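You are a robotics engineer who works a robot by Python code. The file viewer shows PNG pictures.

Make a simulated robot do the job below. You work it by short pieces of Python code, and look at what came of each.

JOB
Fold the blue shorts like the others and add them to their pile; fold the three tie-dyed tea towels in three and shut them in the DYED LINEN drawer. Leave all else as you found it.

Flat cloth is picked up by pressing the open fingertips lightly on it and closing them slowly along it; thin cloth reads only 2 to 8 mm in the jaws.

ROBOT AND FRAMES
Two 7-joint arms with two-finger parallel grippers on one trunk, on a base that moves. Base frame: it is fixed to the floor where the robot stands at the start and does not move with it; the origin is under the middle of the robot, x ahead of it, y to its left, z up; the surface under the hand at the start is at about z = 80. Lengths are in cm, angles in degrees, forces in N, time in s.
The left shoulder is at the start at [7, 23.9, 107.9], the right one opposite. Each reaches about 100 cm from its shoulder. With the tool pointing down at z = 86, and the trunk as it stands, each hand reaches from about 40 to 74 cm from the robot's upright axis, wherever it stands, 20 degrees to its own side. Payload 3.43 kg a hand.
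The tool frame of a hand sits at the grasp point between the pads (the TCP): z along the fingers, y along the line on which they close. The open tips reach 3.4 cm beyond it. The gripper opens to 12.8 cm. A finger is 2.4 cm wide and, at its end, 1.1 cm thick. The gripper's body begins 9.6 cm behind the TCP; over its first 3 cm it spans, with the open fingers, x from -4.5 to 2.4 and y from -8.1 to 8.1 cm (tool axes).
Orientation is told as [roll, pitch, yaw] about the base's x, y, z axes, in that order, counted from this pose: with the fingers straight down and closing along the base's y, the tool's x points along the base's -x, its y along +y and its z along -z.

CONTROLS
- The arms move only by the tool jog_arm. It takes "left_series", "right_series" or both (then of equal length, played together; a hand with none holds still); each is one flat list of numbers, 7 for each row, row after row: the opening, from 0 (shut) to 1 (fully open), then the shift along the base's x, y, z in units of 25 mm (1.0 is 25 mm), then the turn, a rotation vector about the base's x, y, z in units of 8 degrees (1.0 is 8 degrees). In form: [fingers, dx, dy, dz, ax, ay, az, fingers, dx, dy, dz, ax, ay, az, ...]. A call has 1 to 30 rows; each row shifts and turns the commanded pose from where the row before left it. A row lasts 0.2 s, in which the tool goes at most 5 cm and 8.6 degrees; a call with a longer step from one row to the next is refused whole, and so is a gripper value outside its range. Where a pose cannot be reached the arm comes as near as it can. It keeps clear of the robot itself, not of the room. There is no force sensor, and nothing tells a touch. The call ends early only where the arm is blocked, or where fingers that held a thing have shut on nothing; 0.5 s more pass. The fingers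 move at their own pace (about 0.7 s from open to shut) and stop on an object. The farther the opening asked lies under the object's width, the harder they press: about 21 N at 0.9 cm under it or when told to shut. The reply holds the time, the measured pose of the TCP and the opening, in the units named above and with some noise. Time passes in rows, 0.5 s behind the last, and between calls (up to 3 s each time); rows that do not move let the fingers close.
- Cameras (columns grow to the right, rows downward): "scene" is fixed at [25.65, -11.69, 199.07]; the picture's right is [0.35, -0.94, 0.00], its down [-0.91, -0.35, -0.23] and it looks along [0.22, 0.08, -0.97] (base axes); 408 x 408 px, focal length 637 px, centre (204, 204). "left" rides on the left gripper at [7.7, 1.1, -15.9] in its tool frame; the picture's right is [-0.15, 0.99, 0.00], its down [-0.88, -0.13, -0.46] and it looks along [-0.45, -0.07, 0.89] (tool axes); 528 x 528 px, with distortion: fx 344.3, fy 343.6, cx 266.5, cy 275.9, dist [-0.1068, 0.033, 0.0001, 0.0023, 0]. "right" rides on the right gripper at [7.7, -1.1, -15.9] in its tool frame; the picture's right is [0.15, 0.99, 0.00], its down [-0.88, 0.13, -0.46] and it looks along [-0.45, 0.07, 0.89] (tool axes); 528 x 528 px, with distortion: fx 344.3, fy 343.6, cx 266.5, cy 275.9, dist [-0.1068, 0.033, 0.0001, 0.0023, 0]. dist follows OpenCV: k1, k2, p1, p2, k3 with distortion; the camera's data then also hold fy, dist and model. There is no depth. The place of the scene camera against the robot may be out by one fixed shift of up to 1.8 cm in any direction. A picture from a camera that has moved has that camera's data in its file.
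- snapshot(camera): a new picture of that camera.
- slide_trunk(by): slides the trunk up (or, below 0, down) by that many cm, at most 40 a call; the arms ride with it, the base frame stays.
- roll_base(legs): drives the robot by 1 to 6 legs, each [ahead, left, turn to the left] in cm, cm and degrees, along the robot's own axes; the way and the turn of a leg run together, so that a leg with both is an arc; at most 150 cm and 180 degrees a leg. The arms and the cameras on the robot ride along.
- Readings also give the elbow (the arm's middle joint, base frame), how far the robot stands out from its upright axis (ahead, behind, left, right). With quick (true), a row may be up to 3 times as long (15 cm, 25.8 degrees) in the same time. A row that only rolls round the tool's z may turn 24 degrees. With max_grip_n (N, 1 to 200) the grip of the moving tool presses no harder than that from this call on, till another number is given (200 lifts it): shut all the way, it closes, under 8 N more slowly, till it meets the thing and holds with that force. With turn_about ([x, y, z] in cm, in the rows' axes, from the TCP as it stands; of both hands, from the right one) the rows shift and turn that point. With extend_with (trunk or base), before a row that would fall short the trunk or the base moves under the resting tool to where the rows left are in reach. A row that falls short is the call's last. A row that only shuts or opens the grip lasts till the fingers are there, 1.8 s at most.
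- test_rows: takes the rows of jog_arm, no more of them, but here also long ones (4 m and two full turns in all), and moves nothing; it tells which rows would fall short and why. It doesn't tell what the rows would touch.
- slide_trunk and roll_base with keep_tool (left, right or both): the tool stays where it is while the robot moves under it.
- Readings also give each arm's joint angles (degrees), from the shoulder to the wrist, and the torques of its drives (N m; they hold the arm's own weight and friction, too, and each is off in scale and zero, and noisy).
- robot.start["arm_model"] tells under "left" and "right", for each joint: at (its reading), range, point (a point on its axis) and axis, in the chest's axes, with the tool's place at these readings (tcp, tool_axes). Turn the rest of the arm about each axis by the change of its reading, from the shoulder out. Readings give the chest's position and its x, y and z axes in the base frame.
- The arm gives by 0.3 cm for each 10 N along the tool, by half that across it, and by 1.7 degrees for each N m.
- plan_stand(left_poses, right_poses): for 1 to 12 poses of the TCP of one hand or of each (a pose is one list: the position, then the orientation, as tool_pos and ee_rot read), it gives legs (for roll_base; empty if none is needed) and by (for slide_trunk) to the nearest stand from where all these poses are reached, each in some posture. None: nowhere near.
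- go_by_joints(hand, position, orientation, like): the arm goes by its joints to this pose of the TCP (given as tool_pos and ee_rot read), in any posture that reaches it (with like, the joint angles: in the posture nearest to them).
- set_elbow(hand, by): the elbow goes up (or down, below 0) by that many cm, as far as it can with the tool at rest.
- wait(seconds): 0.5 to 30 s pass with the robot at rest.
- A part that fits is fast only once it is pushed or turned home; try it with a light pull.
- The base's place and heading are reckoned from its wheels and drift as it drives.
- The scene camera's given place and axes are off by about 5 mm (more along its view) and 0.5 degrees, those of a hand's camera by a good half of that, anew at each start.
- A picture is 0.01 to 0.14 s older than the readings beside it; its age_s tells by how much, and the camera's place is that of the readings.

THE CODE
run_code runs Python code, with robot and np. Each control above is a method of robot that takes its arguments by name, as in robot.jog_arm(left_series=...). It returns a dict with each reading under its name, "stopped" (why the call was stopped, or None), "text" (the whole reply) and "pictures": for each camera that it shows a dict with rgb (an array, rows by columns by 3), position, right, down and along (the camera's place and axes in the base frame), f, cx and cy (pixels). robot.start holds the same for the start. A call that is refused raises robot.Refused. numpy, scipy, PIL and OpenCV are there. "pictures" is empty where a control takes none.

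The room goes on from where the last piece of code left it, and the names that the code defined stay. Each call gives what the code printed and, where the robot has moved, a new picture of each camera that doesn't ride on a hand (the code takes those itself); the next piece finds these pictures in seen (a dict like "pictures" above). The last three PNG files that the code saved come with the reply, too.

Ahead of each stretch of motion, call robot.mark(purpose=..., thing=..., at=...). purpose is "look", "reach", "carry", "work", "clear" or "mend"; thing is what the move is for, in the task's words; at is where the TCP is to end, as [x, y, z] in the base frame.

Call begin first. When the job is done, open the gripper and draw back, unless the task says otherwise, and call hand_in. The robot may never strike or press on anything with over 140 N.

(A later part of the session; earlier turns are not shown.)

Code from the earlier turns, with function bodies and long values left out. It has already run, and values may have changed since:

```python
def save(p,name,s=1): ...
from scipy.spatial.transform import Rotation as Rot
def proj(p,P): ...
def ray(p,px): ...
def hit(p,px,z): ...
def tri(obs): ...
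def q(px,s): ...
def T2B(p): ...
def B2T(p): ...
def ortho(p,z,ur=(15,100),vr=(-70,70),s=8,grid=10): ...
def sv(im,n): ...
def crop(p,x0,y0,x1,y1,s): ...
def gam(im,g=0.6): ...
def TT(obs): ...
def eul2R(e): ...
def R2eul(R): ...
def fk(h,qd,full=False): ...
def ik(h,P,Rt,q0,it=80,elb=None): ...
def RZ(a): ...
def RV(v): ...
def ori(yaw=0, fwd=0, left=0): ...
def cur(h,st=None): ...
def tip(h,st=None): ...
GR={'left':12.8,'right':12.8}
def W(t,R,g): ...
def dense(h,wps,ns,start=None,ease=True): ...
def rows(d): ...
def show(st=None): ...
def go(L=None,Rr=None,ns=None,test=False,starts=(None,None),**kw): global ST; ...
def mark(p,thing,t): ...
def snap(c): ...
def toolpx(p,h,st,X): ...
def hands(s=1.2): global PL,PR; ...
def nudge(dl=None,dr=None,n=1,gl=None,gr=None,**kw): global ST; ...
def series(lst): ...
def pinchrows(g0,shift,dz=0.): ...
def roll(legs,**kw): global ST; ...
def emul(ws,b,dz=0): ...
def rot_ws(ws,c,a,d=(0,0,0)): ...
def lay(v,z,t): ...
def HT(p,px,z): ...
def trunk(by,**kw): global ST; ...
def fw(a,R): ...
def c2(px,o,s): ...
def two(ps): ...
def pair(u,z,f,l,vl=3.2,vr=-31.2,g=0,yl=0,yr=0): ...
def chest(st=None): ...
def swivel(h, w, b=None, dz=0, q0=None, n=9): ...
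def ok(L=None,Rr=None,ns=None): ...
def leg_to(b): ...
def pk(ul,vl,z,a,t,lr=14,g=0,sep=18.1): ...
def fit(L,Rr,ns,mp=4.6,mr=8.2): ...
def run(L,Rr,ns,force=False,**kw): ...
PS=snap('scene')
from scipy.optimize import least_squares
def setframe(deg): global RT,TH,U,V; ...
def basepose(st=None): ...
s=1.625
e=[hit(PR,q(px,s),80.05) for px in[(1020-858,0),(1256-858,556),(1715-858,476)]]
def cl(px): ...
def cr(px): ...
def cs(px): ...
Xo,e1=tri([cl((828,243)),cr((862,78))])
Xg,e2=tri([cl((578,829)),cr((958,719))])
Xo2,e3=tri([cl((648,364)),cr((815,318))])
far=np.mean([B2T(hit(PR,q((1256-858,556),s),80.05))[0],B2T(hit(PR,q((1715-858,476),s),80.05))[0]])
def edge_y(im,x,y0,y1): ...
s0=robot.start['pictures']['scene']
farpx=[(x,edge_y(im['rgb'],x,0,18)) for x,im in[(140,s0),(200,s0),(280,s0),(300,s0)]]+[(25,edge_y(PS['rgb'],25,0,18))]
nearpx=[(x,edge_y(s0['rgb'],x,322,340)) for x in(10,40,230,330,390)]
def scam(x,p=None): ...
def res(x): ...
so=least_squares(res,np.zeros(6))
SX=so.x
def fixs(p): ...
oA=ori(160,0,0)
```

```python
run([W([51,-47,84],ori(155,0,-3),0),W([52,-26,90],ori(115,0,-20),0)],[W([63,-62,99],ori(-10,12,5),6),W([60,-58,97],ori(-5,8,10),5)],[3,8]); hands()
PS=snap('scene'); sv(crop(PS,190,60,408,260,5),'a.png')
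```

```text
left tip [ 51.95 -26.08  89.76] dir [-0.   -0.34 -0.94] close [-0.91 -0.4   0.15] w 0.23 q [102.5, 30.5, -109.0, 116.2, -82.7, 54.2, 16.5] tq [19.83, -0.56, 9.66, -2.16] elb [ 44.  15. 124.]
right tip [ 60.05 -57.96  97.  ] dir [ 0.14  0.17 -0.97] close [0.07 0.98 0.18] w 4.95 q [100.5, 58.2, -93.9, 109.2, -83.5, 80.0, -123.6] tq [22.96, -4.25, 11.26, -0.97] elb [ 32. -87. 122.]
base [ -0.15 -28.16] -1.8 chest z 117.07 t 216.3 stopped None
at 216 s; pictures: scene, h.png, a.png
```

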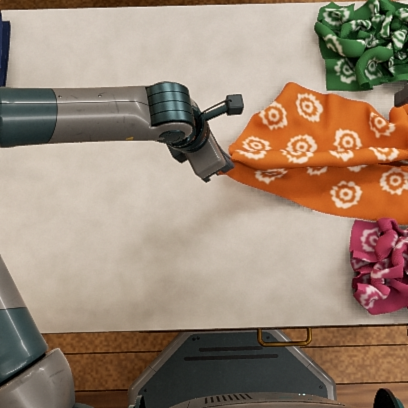

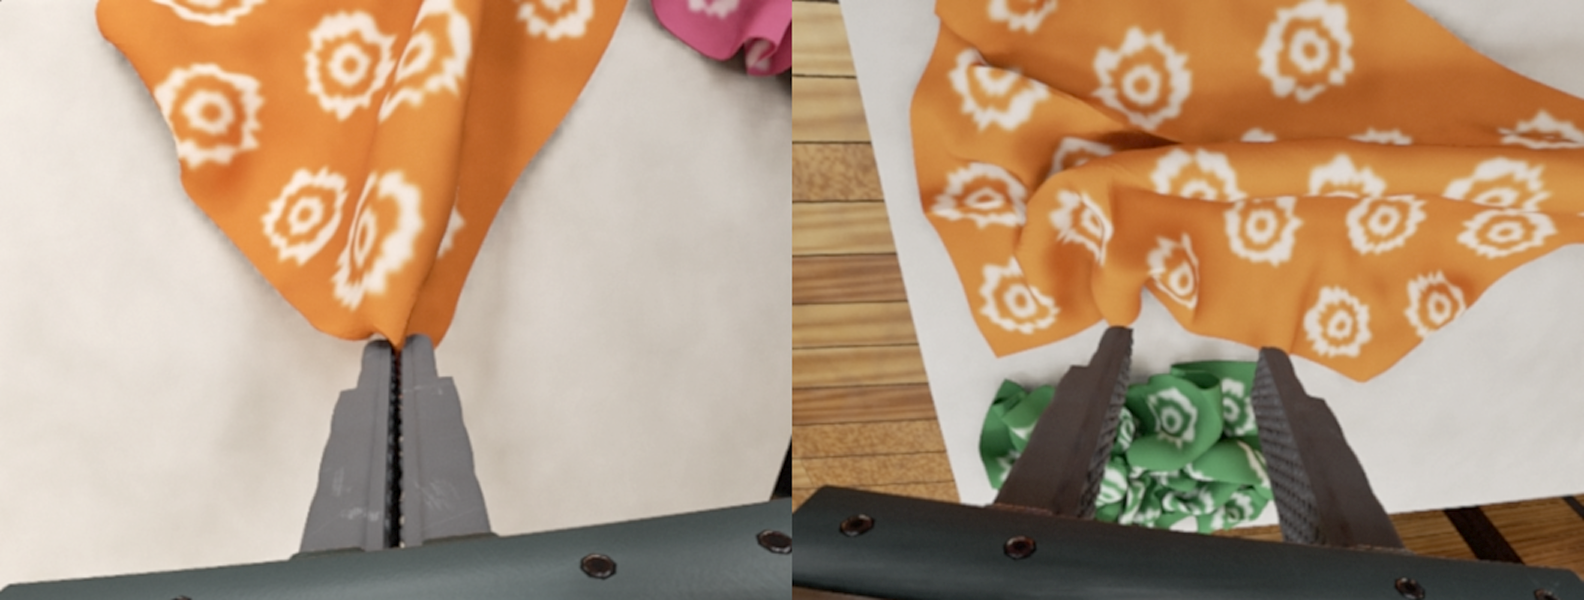

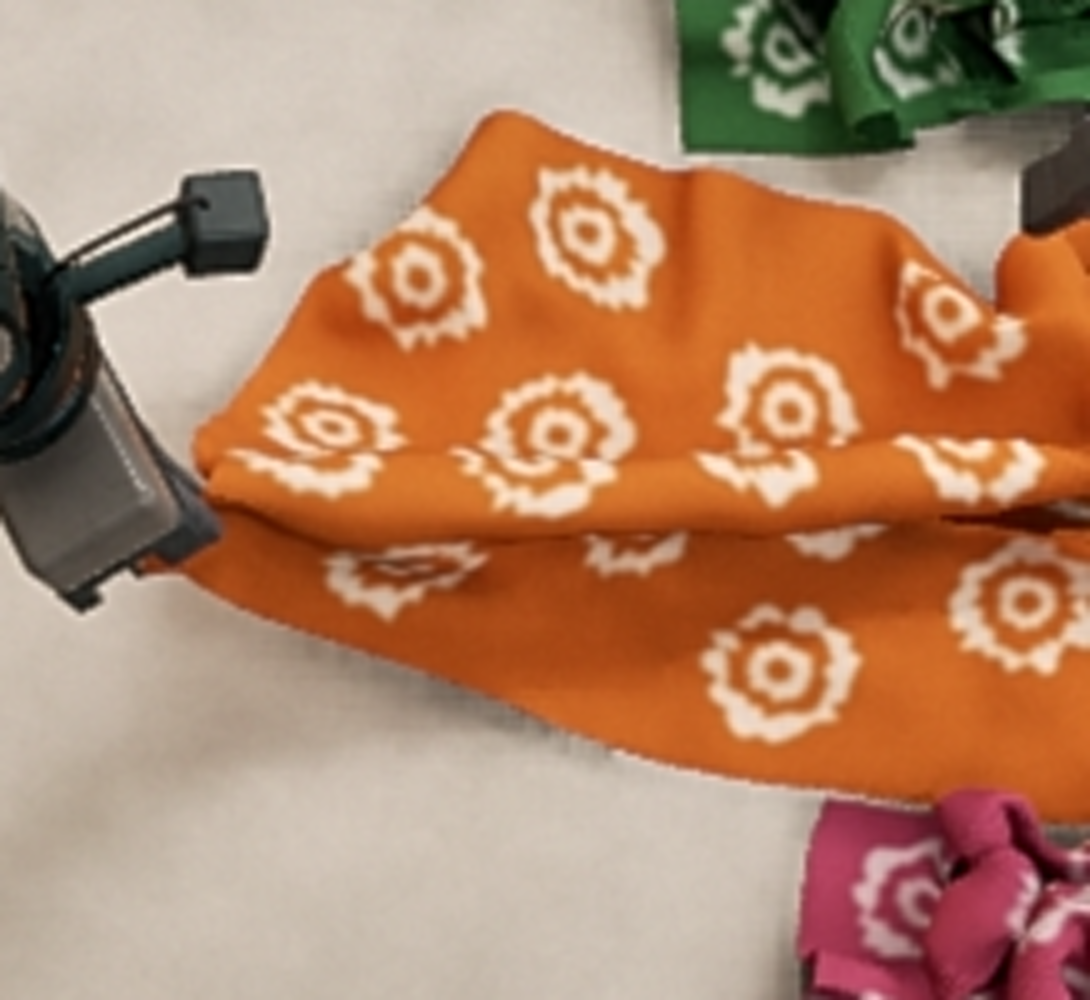

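```python
F=fixs(PS); print(HT(F,(290,82),80.5),HT(F,(255,113),81))
mark('reach','orange tie-dyed tea towel',[68.5,-39.5,85.5])
oF=ori(-38,0,0)
run([W([51.5,-23.5,89],ori(100,0,-20),0)],[W([68.5,-40,85.5],oF,4)],[8]); hands()
sv(np.concatenate([ortho(PR,80.5,ur=(58,78),vr=(-48,-28),s=30,grid=2),gam(crop(PR,170,110,370,310,3),.8)],1),'a.png')
```

```text
[ 71.3 -39.9  80.5] [ 64.8 -32.6  81. ]
left tip [ 51.5  -23.54  89.04] dir [-0.   -0.34 -0.94] close [-0.99 -0.16  0.06] w 0.23 q [101.4, 34.1, -108.8, 118.4, -84.2, 55.1, 0.2] tq [20.13, -1.02, 10.04, -1.81] elb [ 43.  17. 123.]
right tip [ 68.48 -40.08  85.47] dir [-0. -0. -1.] close [ 0.61  0.79 -0.  ] w 3.94 q [91.7, 24.1, -99.8, 82.0, -87.3, 81.3, -84.2] tq [31.85, -1.68, 11.46, 0.48] elb [ 48. -66. 118.]
base [ -0.14 -28.16] -1.9 chest z 117.08 t 219.6 stopped None
at 220 s; pictures: scene, h.png, a.png
```

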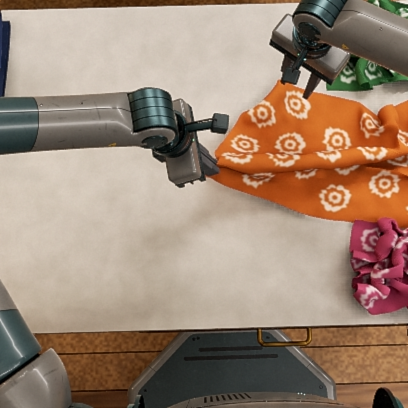

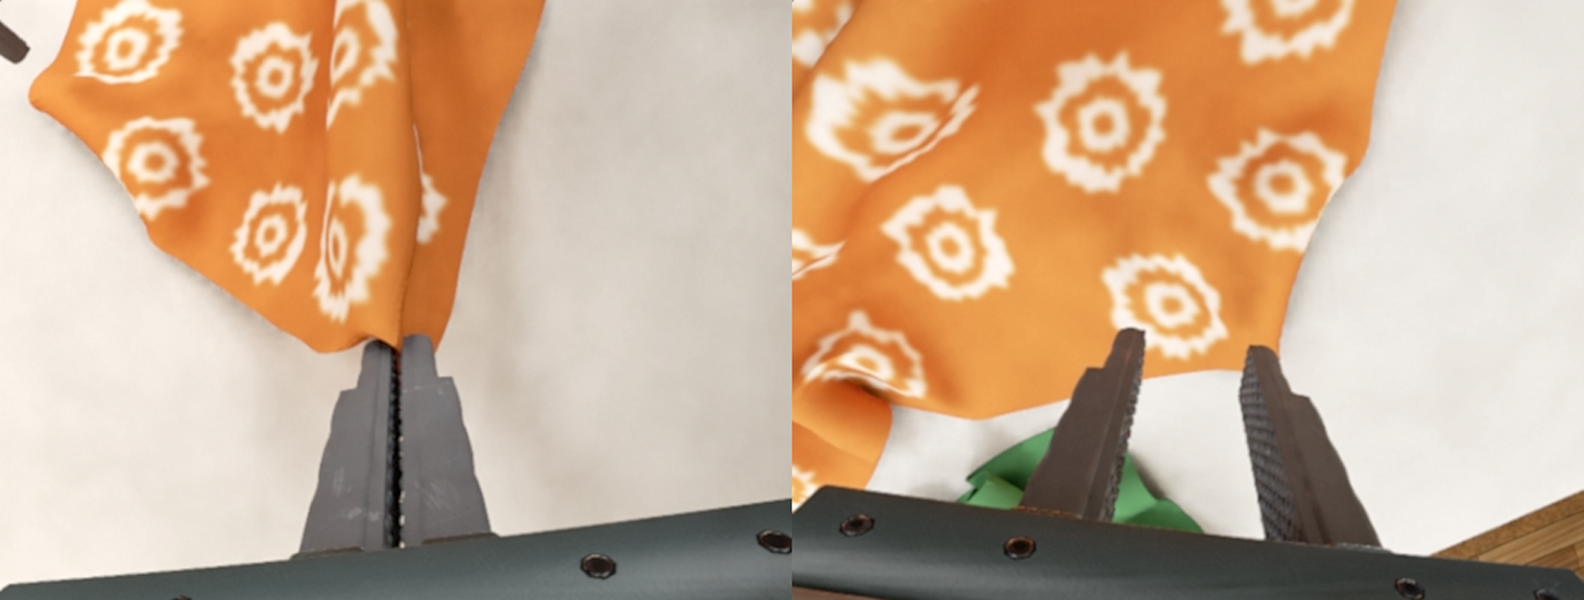

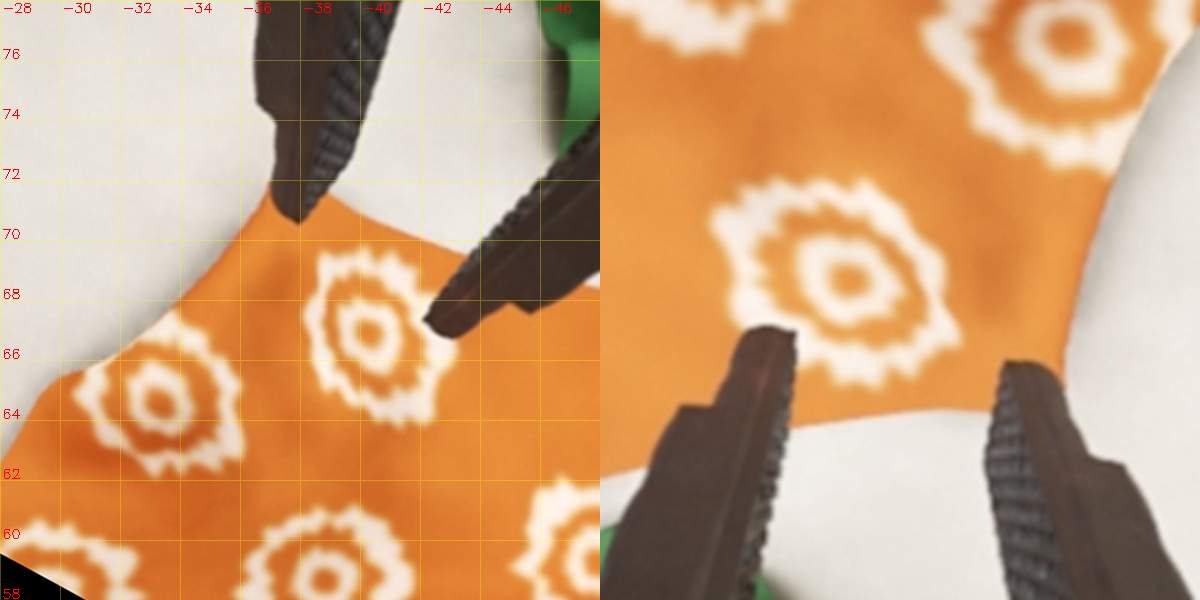

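```python
mark('work','orange tie-dyed tea towel',[69.3,-37.3,80.1])
go(None,[W([69.6,-37,82],oF,4),W([69.6,-37,79.9],oF,4)],[3,2])
ST=robot.jog_arm(right_series=series(pinchrows(4,[-.5,-.6,0]))); GR.update(right=0); show(); hands()
```

```text
left tip [ 51.45 -23.51  89.  ] dir [-0.   -0.34 -0.94] close [-0.99 -0.16  0.06] w 0.23 q [101.3, 34.1, -108.8, 118.3, -84.4, 55.0, 0.2] tq [19.2, -0.73, 9.39, -2.07] elb [ 43.  17. 123.]
right tip [ 69.64 -37.    80.19] dir [ 0.  0. -1.] close [0.62 0.78 0.01] w 3.96 q [87.1, 19.3, -100.7, 75.9, -90.0, 77.7, -84.3] tq [28.78, -2.62, 8.3, 1.02] elb [ 49. -63. 114.]
base [ -0.14 -28.16] -1.9 chest z 117.1 t 221.1 stopped None
left tip [ 51.49 -23.49  88.97] dir [-0.   -0.34 -0.94] close [-0.99 -0.16  0.06] w 0.23 q [101.3, 34.1, -108.8, 118.3, -84.3, 55.0, 0.2] tq [20.18, 0.23, 9.72, -2.04] elb [ 43.  17. 123.]
right tip [ 69.23 -37.5   80.18] dir [ 0.    0.01 -1.  ] close [0.62 0.78 0.01] w 0.31 q [87.2, 20.4, -100.7, 77.5, -90.2, 77.4, -83.9] tq [26.64, -0.89, 8.77, 0.85] elb [ 48. -64. 114.]
base [ -0.14 -28.16] -1.9 chest z 117.08 t 223.1 stopped None
at 223 s; pictures: scene, h.png
```

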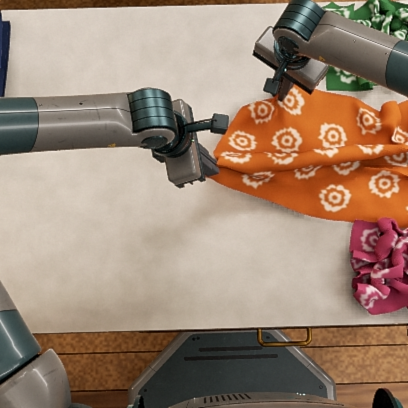

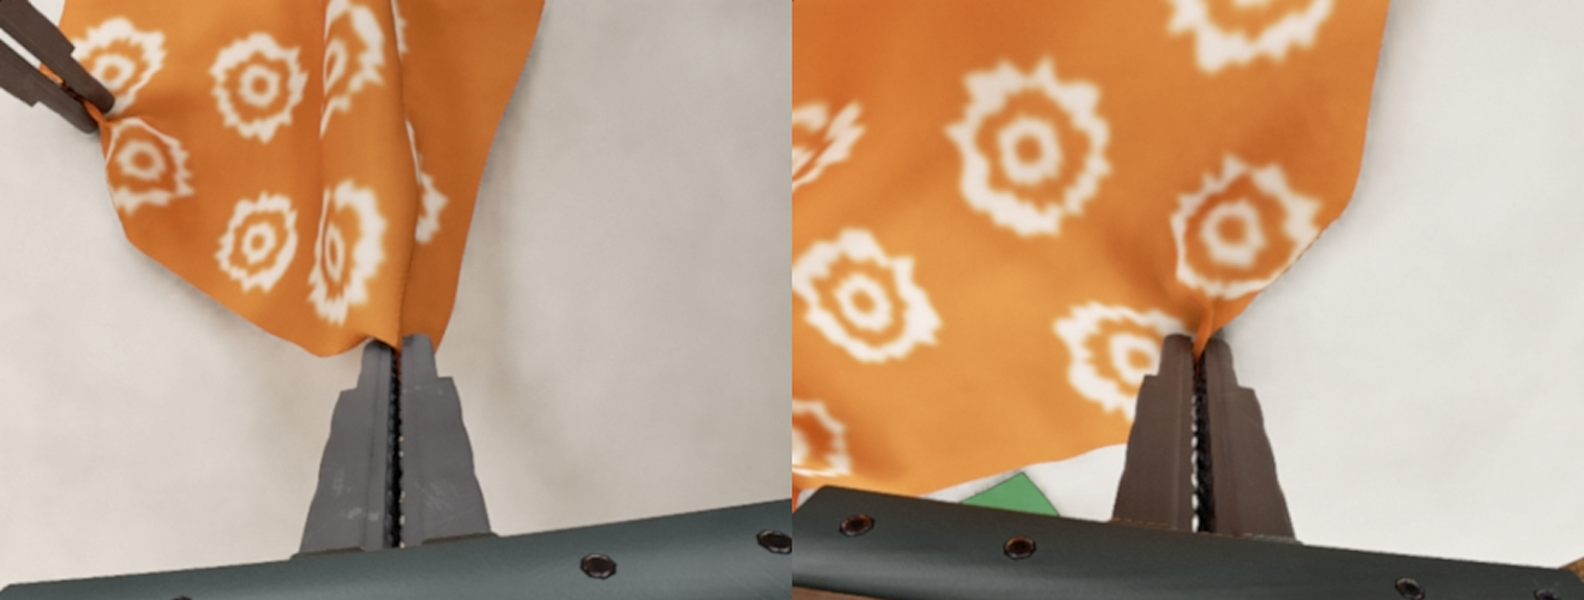

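```python
def tw(u,z,t,vc,sep,l=12,g=0):
    return W([u,vc+sep/2,z],fw(t,ori(90,0,-l)),g),W([u,vc-sep/2,z],fw(t,ori(-90,0,l)),g)
mark('work','orange tie-dyed tea towel',[64,-5.5,128])
a,b=tw(64,128,45,-18,25)
run([W([54,-10,101],fw(15,ori(92,0,-16)),0),a],[W([64,-32,99],fw(15,ori(-70,0,6)),0),b],[8,10]); hands()
```

```text
left tip [ 64.04  -5.49 128.01] dir [ 0.69 -0.21 -0.69] close [-0.71 -0.   -0.71] w 0.23 q [133.6, 51.8, -97.9, 112.6, -88.2, 71.3, -30.3] tq [14.49, -7.09, 8.7, -5.61] elb [ 28.  28. 137.]
right tip [ 64.01 -30.53 127.8 ] dir [ 0.69  0.21 -0.7 ] close [0.71 0.   0.7 ] w 0.31 q [122.7, 27.4, -83.0, 108.4, -97.9, 83.0, -10.0] tq [25.24, -2.87, 9.39, -4.13] elb [ 40. -69. 139.]
base [ -0.15 -28.16] -1.9 chest z 117.22 t 227.2 stopped None
at 228 s; pictures: scene, h.png
```

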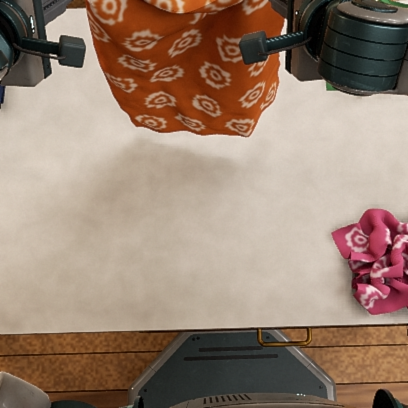

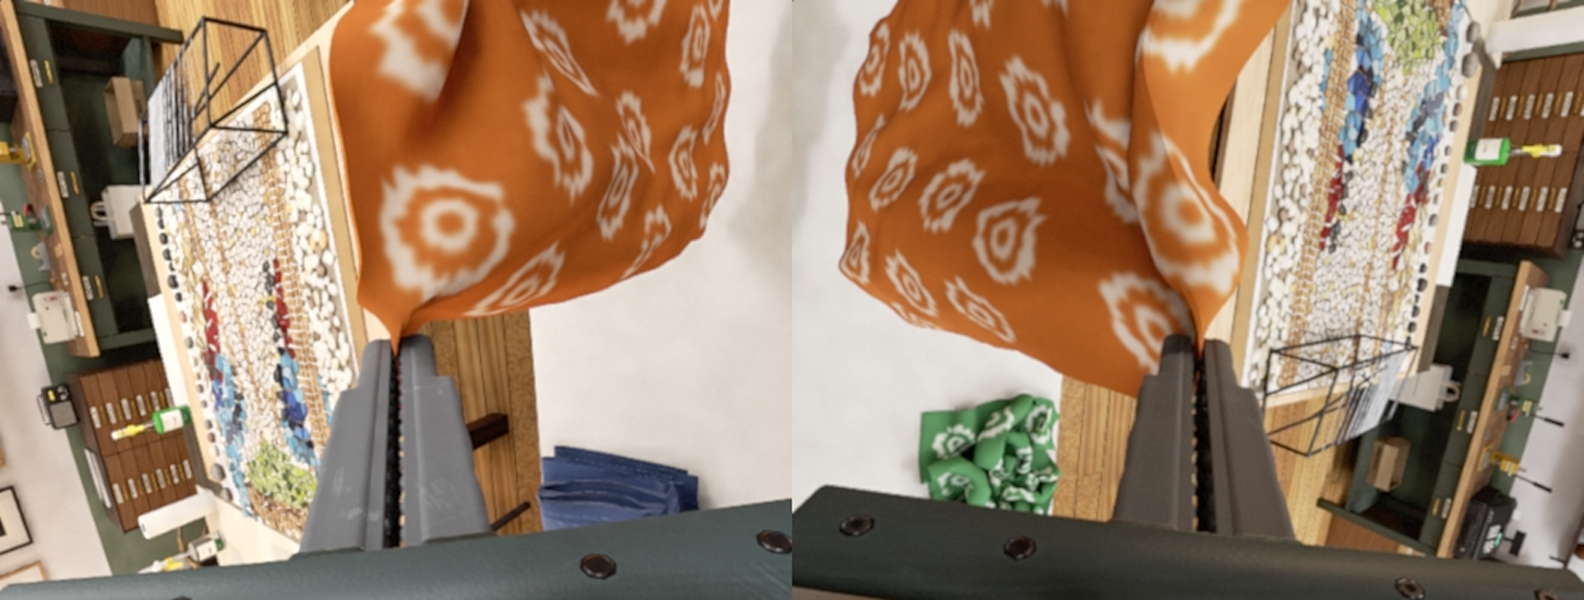

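```python
PS=snap('scene'); F=fixs(PS)
print(TT([(F,(134,124.5)),(PL,q((703,238),1.5))])); print(TT([(F,(249,136)),(PR,q((839-792,264),1.5))]))
sv(crop(PS,70,0,300,150,5),'a.png')
def onplane(p,px,n,d):
    o=B2T(p['position']); r_=B2T(ray(p,px)); return np.round(o+r_*(d-o@n)/(r_@n),1)
for px in[(358,298),(345,180),(330,40)]: print('L top',onplane(PL,q(px,1.5),np.array([1,0,0]),64.5))
for px in[(1230,312),(1248,240),(1212,180),(1225,100),(1285,5)]: print('R top',onplane(PR,q((px[0]-792,px[1]),1.5),np.array([1,0,0]),64.5))
```

```text
(array([69.76, -8.23, 66.6 ]), array([1.48, 1.48]))
(array([ 62.57, -31.14,  74.27]), array([0.68, 0.68]))
L top [ 64.5  -8.4 129.1]
L top [ 64.5 -12.8 128.9]
L top [ 64.5 -17.7 128.7]
R top [ 64.5 -28.  128.8]
R top [ 64.5 -25.3 129.1]
R top [ 64.5 -23.1 126.8]
R top [ 64.5 -20.1 126.9]
R top [ 64.5 -17.1 129. ]
at 231 s; pictures: a.png
```

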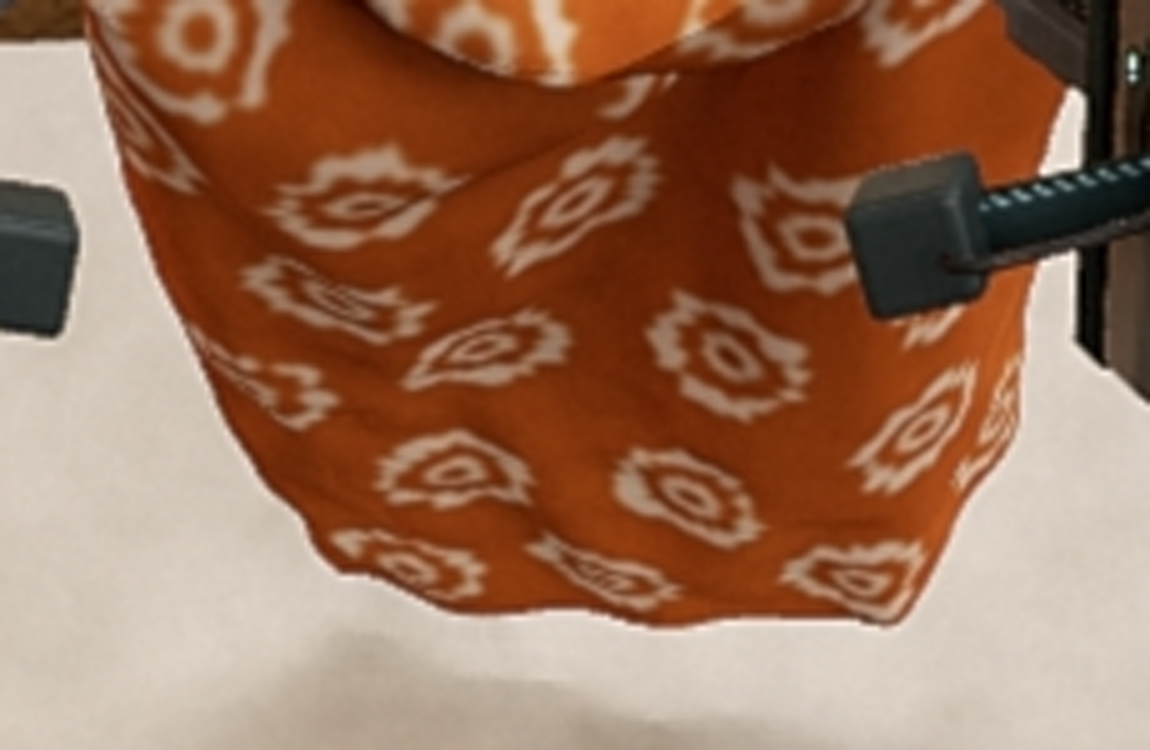

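```python
mark('work','orange tie-dyed tea towel',[44,-4.5,87])
Lw,Rw=two([tw(80,129,62,-18,26.8),tw(92,123,72,-18,26.8),tw(80,112,62,-18,26.8),tw(62,101,42,-18,26.8)])
run(Lw,Rw,[5,5,6,8]); hands()
```

```text
left tip [ 62.01  -4.69 101.02] dir [ 0.66 -0.21 -0.72] close [-0.74 -0.   -0.67] w 0.23 q [108.0, 60.1, -105.4, 132.6, -122.4, 60.9, -11.6] tq [14.93, -3.59, 9.69, -2.09] elb [ 30.  31. 124.]
right tip [ 61.93 -31.43 100.92] dir [ 0.66  0.2  -0.73] close [0.74 0.   0.67] w 0.31 q [98.3, 30.3, -93.2, 128.8, -127.5, 81.4, 8.8] tq [25.87, -2.19, 10.1, -1.04] elb [ 45. -71. 122.]
base [ -0.14 -28.16] -1.9 chest z 117.13 t 237.2 stopped None
at 238 s; pictures: scene, h.png
```

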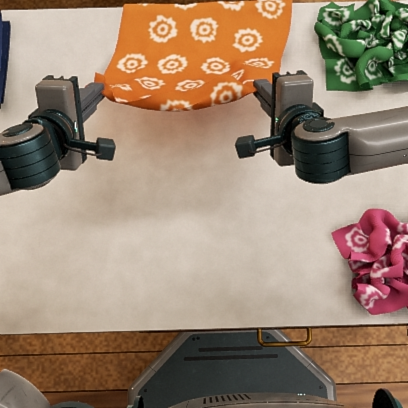

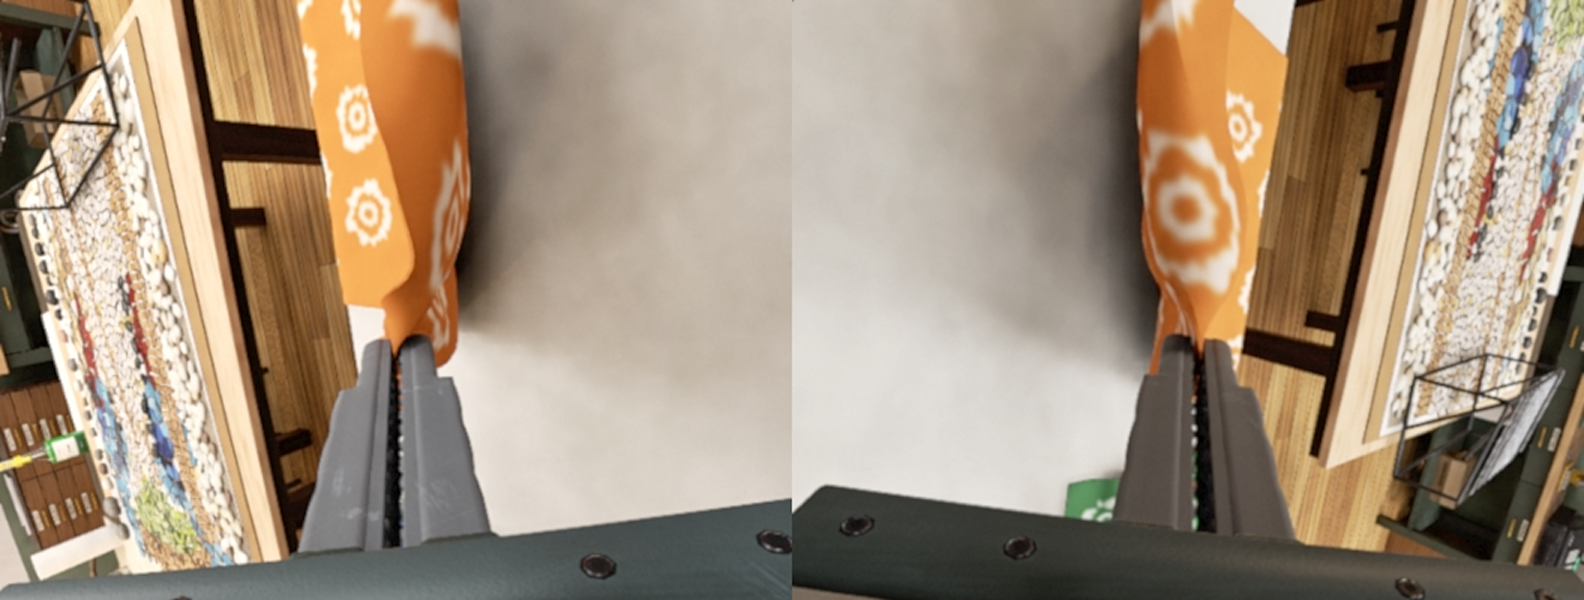

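```python
Lw,Rw=two([tw(50,93,24,-19,28.6),tw(40,85,12,-19,29)])
run(Lw,Rw,[6,6]); hands()
PS=snap('scene'); sv(ortho(fixs(PS),80.3,ur=(28,92),vr=(-48,12),s=16,grid=5),'a.png')
```

```text
left_series 12 max step 2.35 3.03
right_series 12 max step 2.37 3.03
left hand would fall short: row 9, 10, 11, 12 (row 9: joint 4 at its end (1 is at the shoulder); short by 1.8 cm and 1.0 degrees; the last pose is in reach with the trunk moved by 10.0 cm; with extend_with the robot looks for a place from which the rows are in reach)
at 238 s; pictures: scene, h.png, a.png
```

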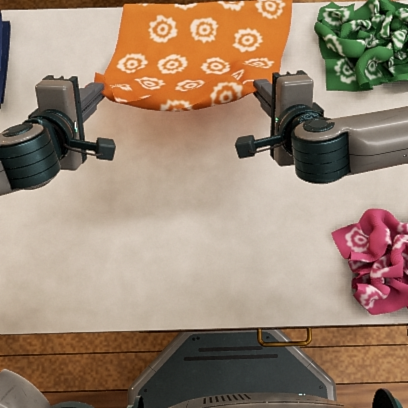

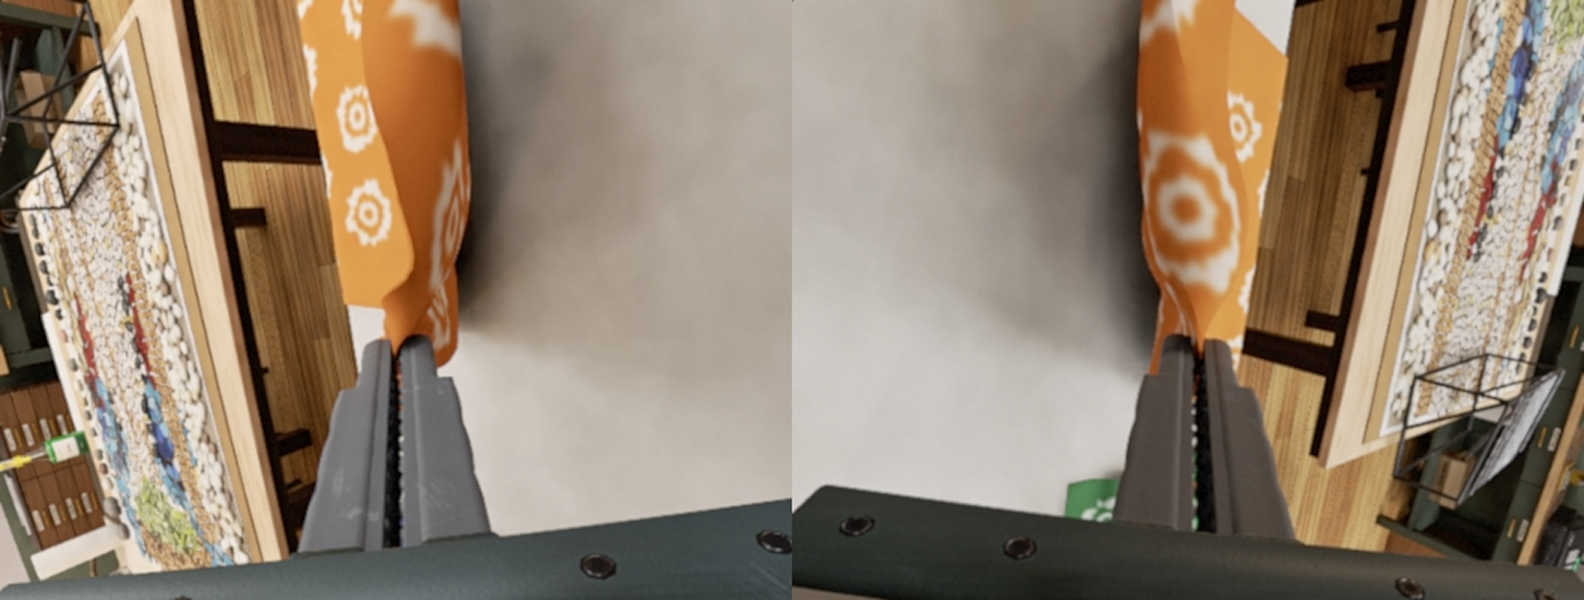

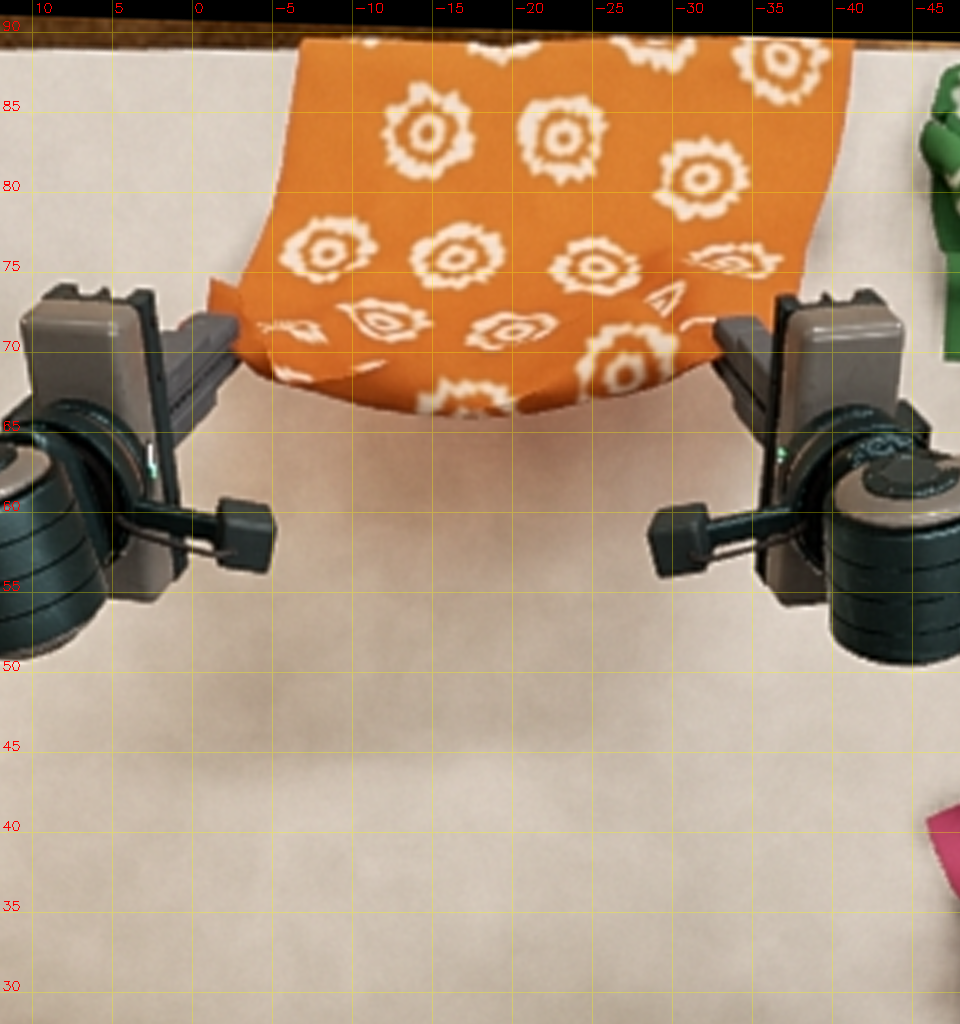

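```python
Lw,Rw=two([tw(51,93,18,-20.5,29,8),tw(40,85.5,-2,-21.5,29.5,6)])
run(Lw,Rw,[6,6]); hands()
PS=snap('scene'); sv(ortho(fixs(PS),80.3,ur=(28,92),vr=(-48,12),s=16,grid=5),'a.png')
```

```text
left tip [39.99 -6.73 85.55] dir [-0.04 -0.1  -0.99] close [-1.    0.01  0.04] w 0.23 q [99.6, 52.9, -112.1, 138.6, -94.5, 70.4, -6.0] tq [13.94, -0.03, 7.9, -0.33] elb [ 34.  28. 121.]
right tip [ 40.01 -36.27  85.54] dir [-0.03  0.11 -0.99] close [ 1.   -0.   -0.03] w 0.31 q [86.8, 33.3, -95.9, 135.2, -97.1, 80.0, 12.9] tq [22.91, -0.84, 8.51, 1.14] elb [ 45. -73. 115.]
base [ -0.14 -28.16] -1.9 chest z 117.45 t 241.3 stopped None
at 241 s; pictures: scene, h.png, a.png
```

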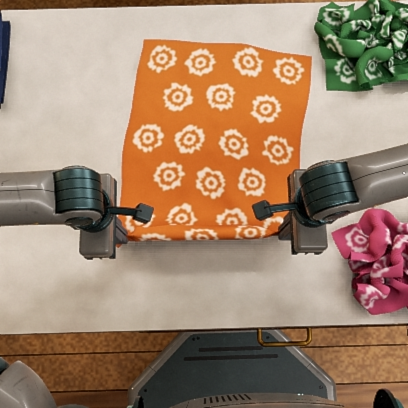

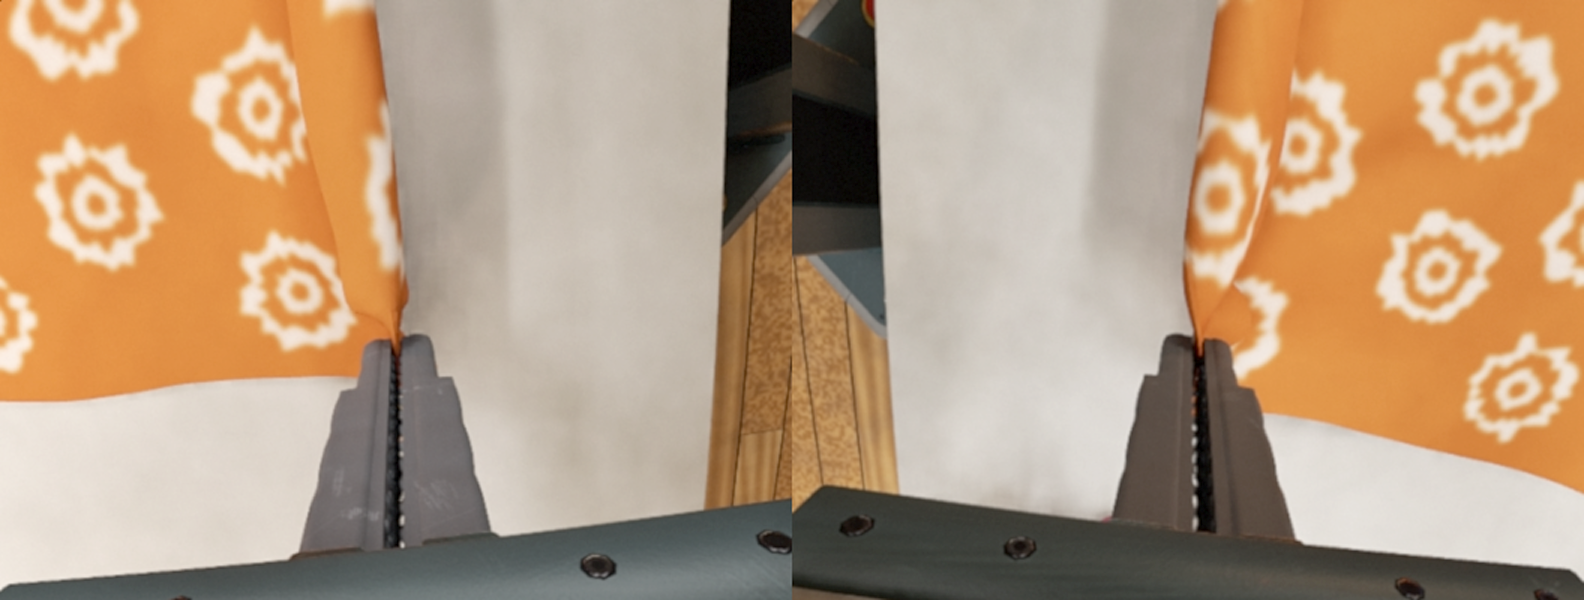

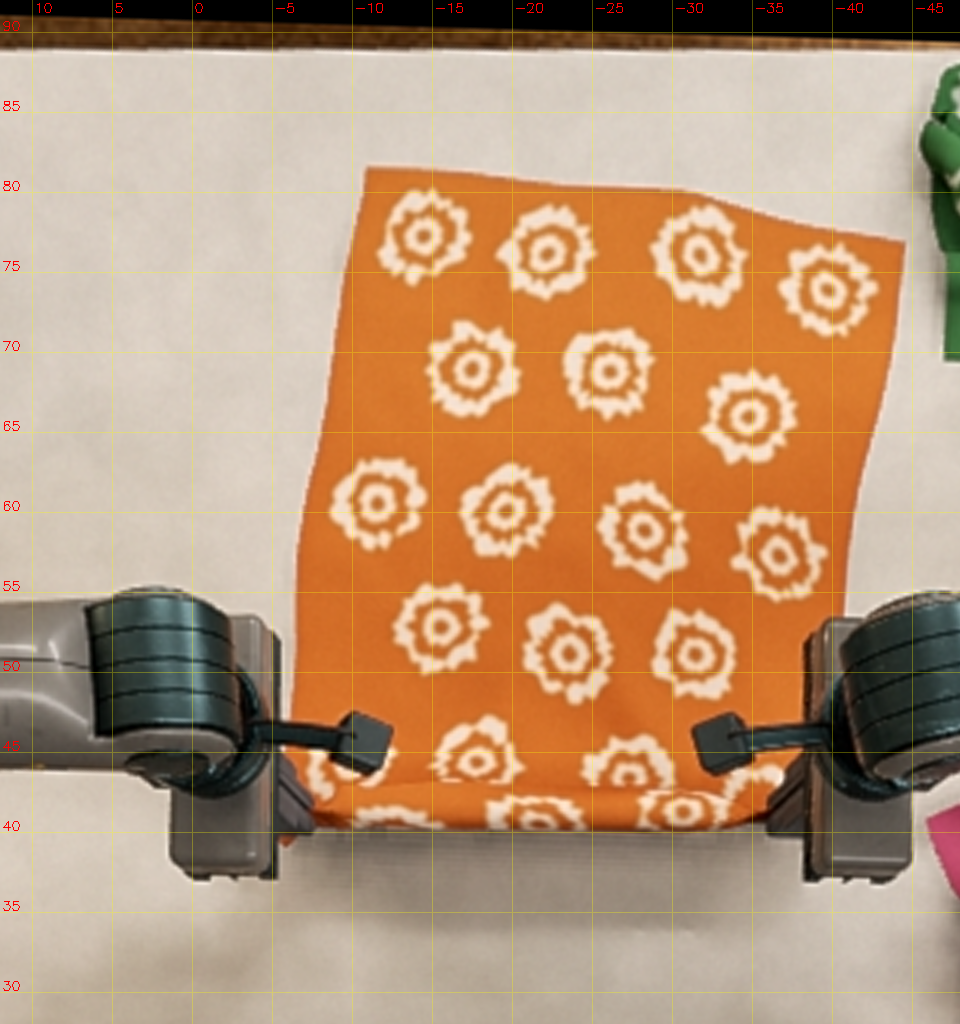

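```python
def tf(s_,t_,z,tilt,ang,side,l=6,g=0):
    Rm=RZ(ang); return W(Rm@[s_,t_,z],Rm@fw(tilt,ori(90*side,0,-l*side)),g)
ANG=-7.7
mark('work','orange tie-dyed tea towel',[62.5,-9.8,81.7])
Lw=[tf(47,-1.2,90.5,-12,ANG,1),tf(54,-1.2,90.5,-28,ANG,1),tf(63.2,-1.2,81.9,-50,ANG,1)]
Rw=[tf(47.5,-30.8,90,-12,ANG,-1),tf(53.5,-30.8,89.7,-28,ANG,-1),tf(62,-30.8,81.9,-50,ANG,-1)]
run(Lw,Rw,[4,3,6]); hands()
PS=snap('scene'); sv(ortho(fixs(PS),80.5,ur=(40,88),vr=(-50,2),s=20,grid=5),'a.png')
```

```text
left_series 13 max step 2.82 5.33
right_series 13 max step 2.57 5.33
left hand would fall short: row 13 (row 13: joint 3, 6 at its end (1 is at the shoulder); short by 2.0 cm and 3.0 degrees; no clear posture reaches the last pose from here; it does with the base 10.0 cm ahead and 0.0 to the left; it does with the tool turned by [9.0, -29.0, 2.0] degrees about the base axes; with extend_with the robot looks for a place from which the rows are in reach)
at 241 s; pictures: scene, h.png, a.png
```

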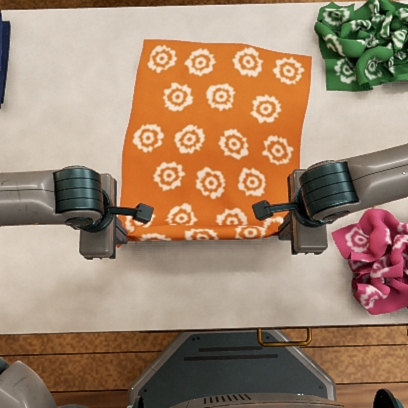

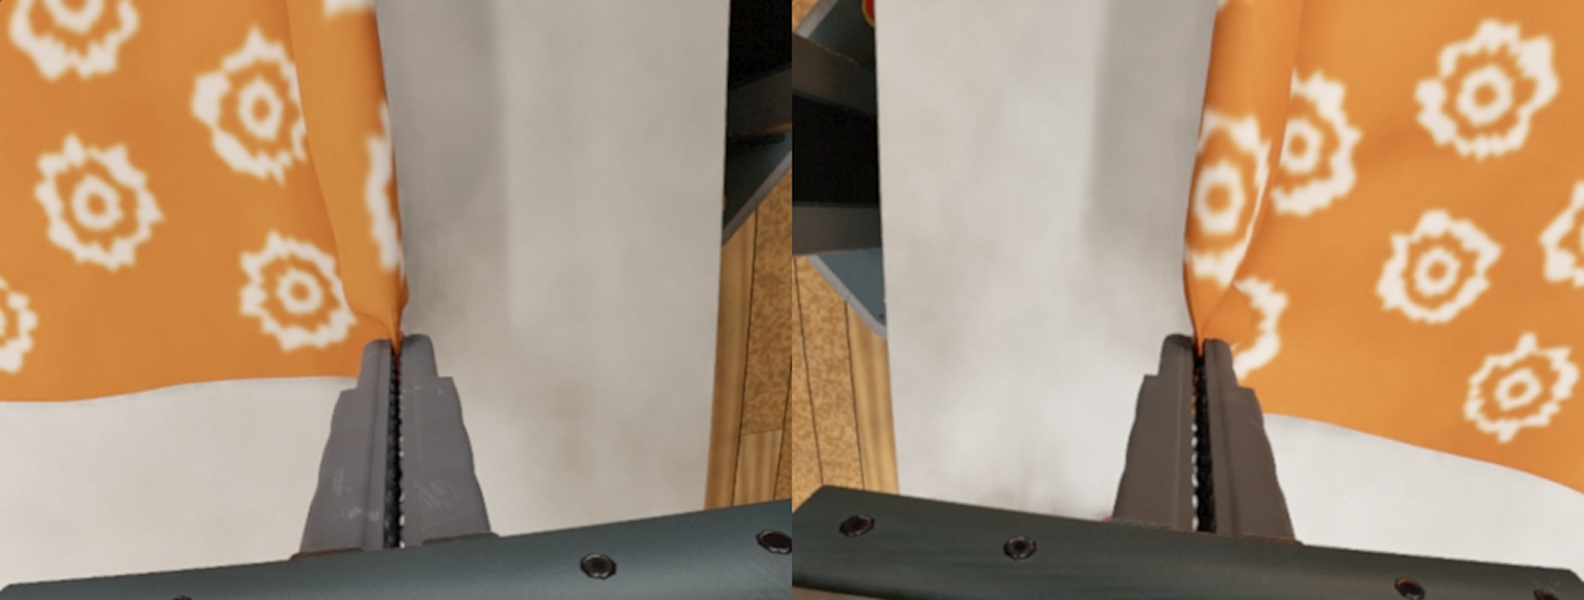

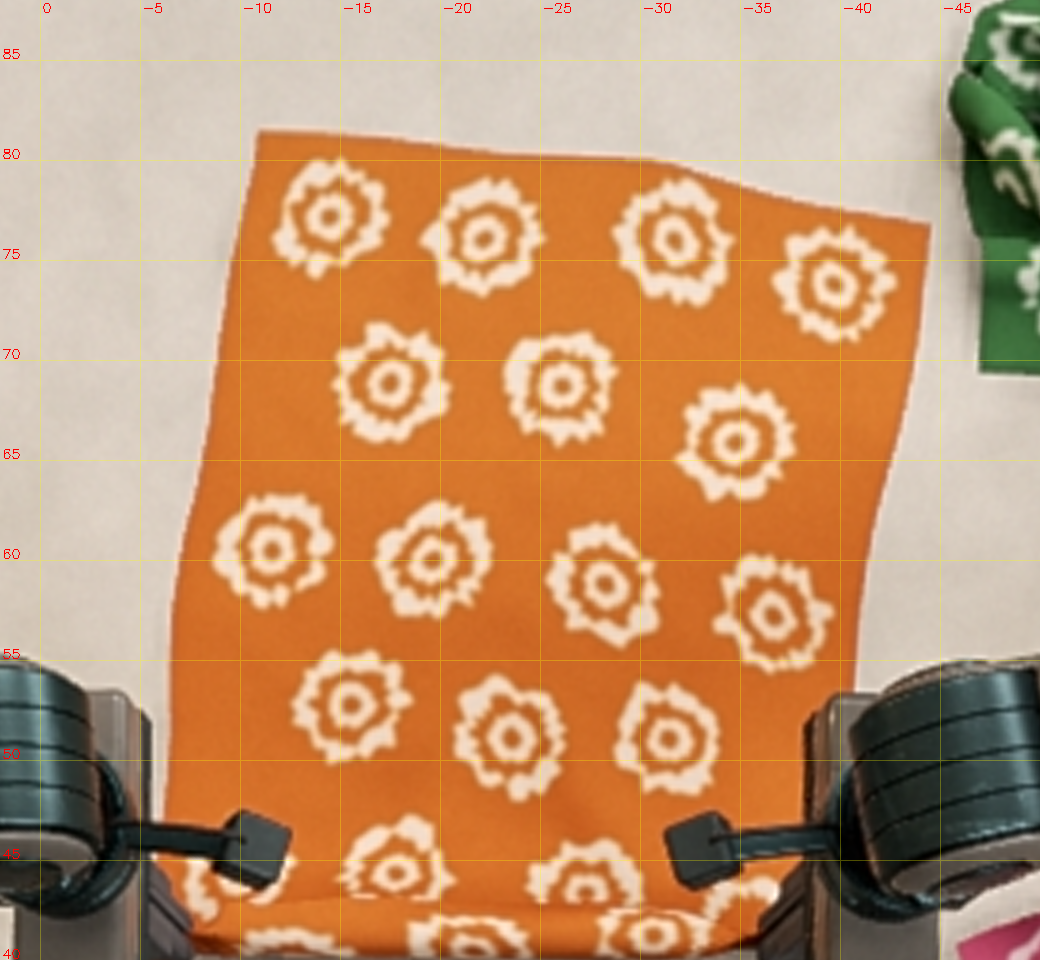

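```python
Lw=[tf(47,-1.2,90.5,-10,ANG,1),tf(54,-1.2,90.5,-22,ANG,1,10),tf(63.2,-1.2,81.8,-36,ANG,1,14)]
Rw=[tf(47.5,-30.8,90,-10,ANG,-1),tf(53.5,-30.8,89.7,-22,ANG,-1,10),tf(62,-30.8,81.8,-36,ANG,-1,14)]
if run(Lw,Rw,[4,3,6]):
    hands(); PS=snap('scene'); sv(ortho(fixs(PS),80.5,ur=(40,88),vr=(-50,2),s=20,grid=5),'a.png')
```

```text
left tip [62.56 -9.69 81.68] dir [-0.6  -0.16 -0.79] close [-0.8   0.11  0.59] w 0.23 q [85.1, 18.7, -107.2, 47.3, -55.3, 101.7, -66.7] tq [26.63, 1.31, 7.11, -3.22] elb [ 48.   7. 113.]
right tip [ 57.42 -38.83  81.74] dir [-0.53  0.32 -0.79] close [ 0.8  -0.11 -0.59] w 0.31 q [77.3, 27.7, -88.9, 72.4, -62.5, 91.8, -34.2] tq [31.38, 0.07, 10.38, 1.63] elb [ 46. -69. 108.]
base [ -0.14 -28.16] -1.9 chest z 117.12 t 245.4 stopped None
at 245 s; pictures: scene, h.png, a.png
```

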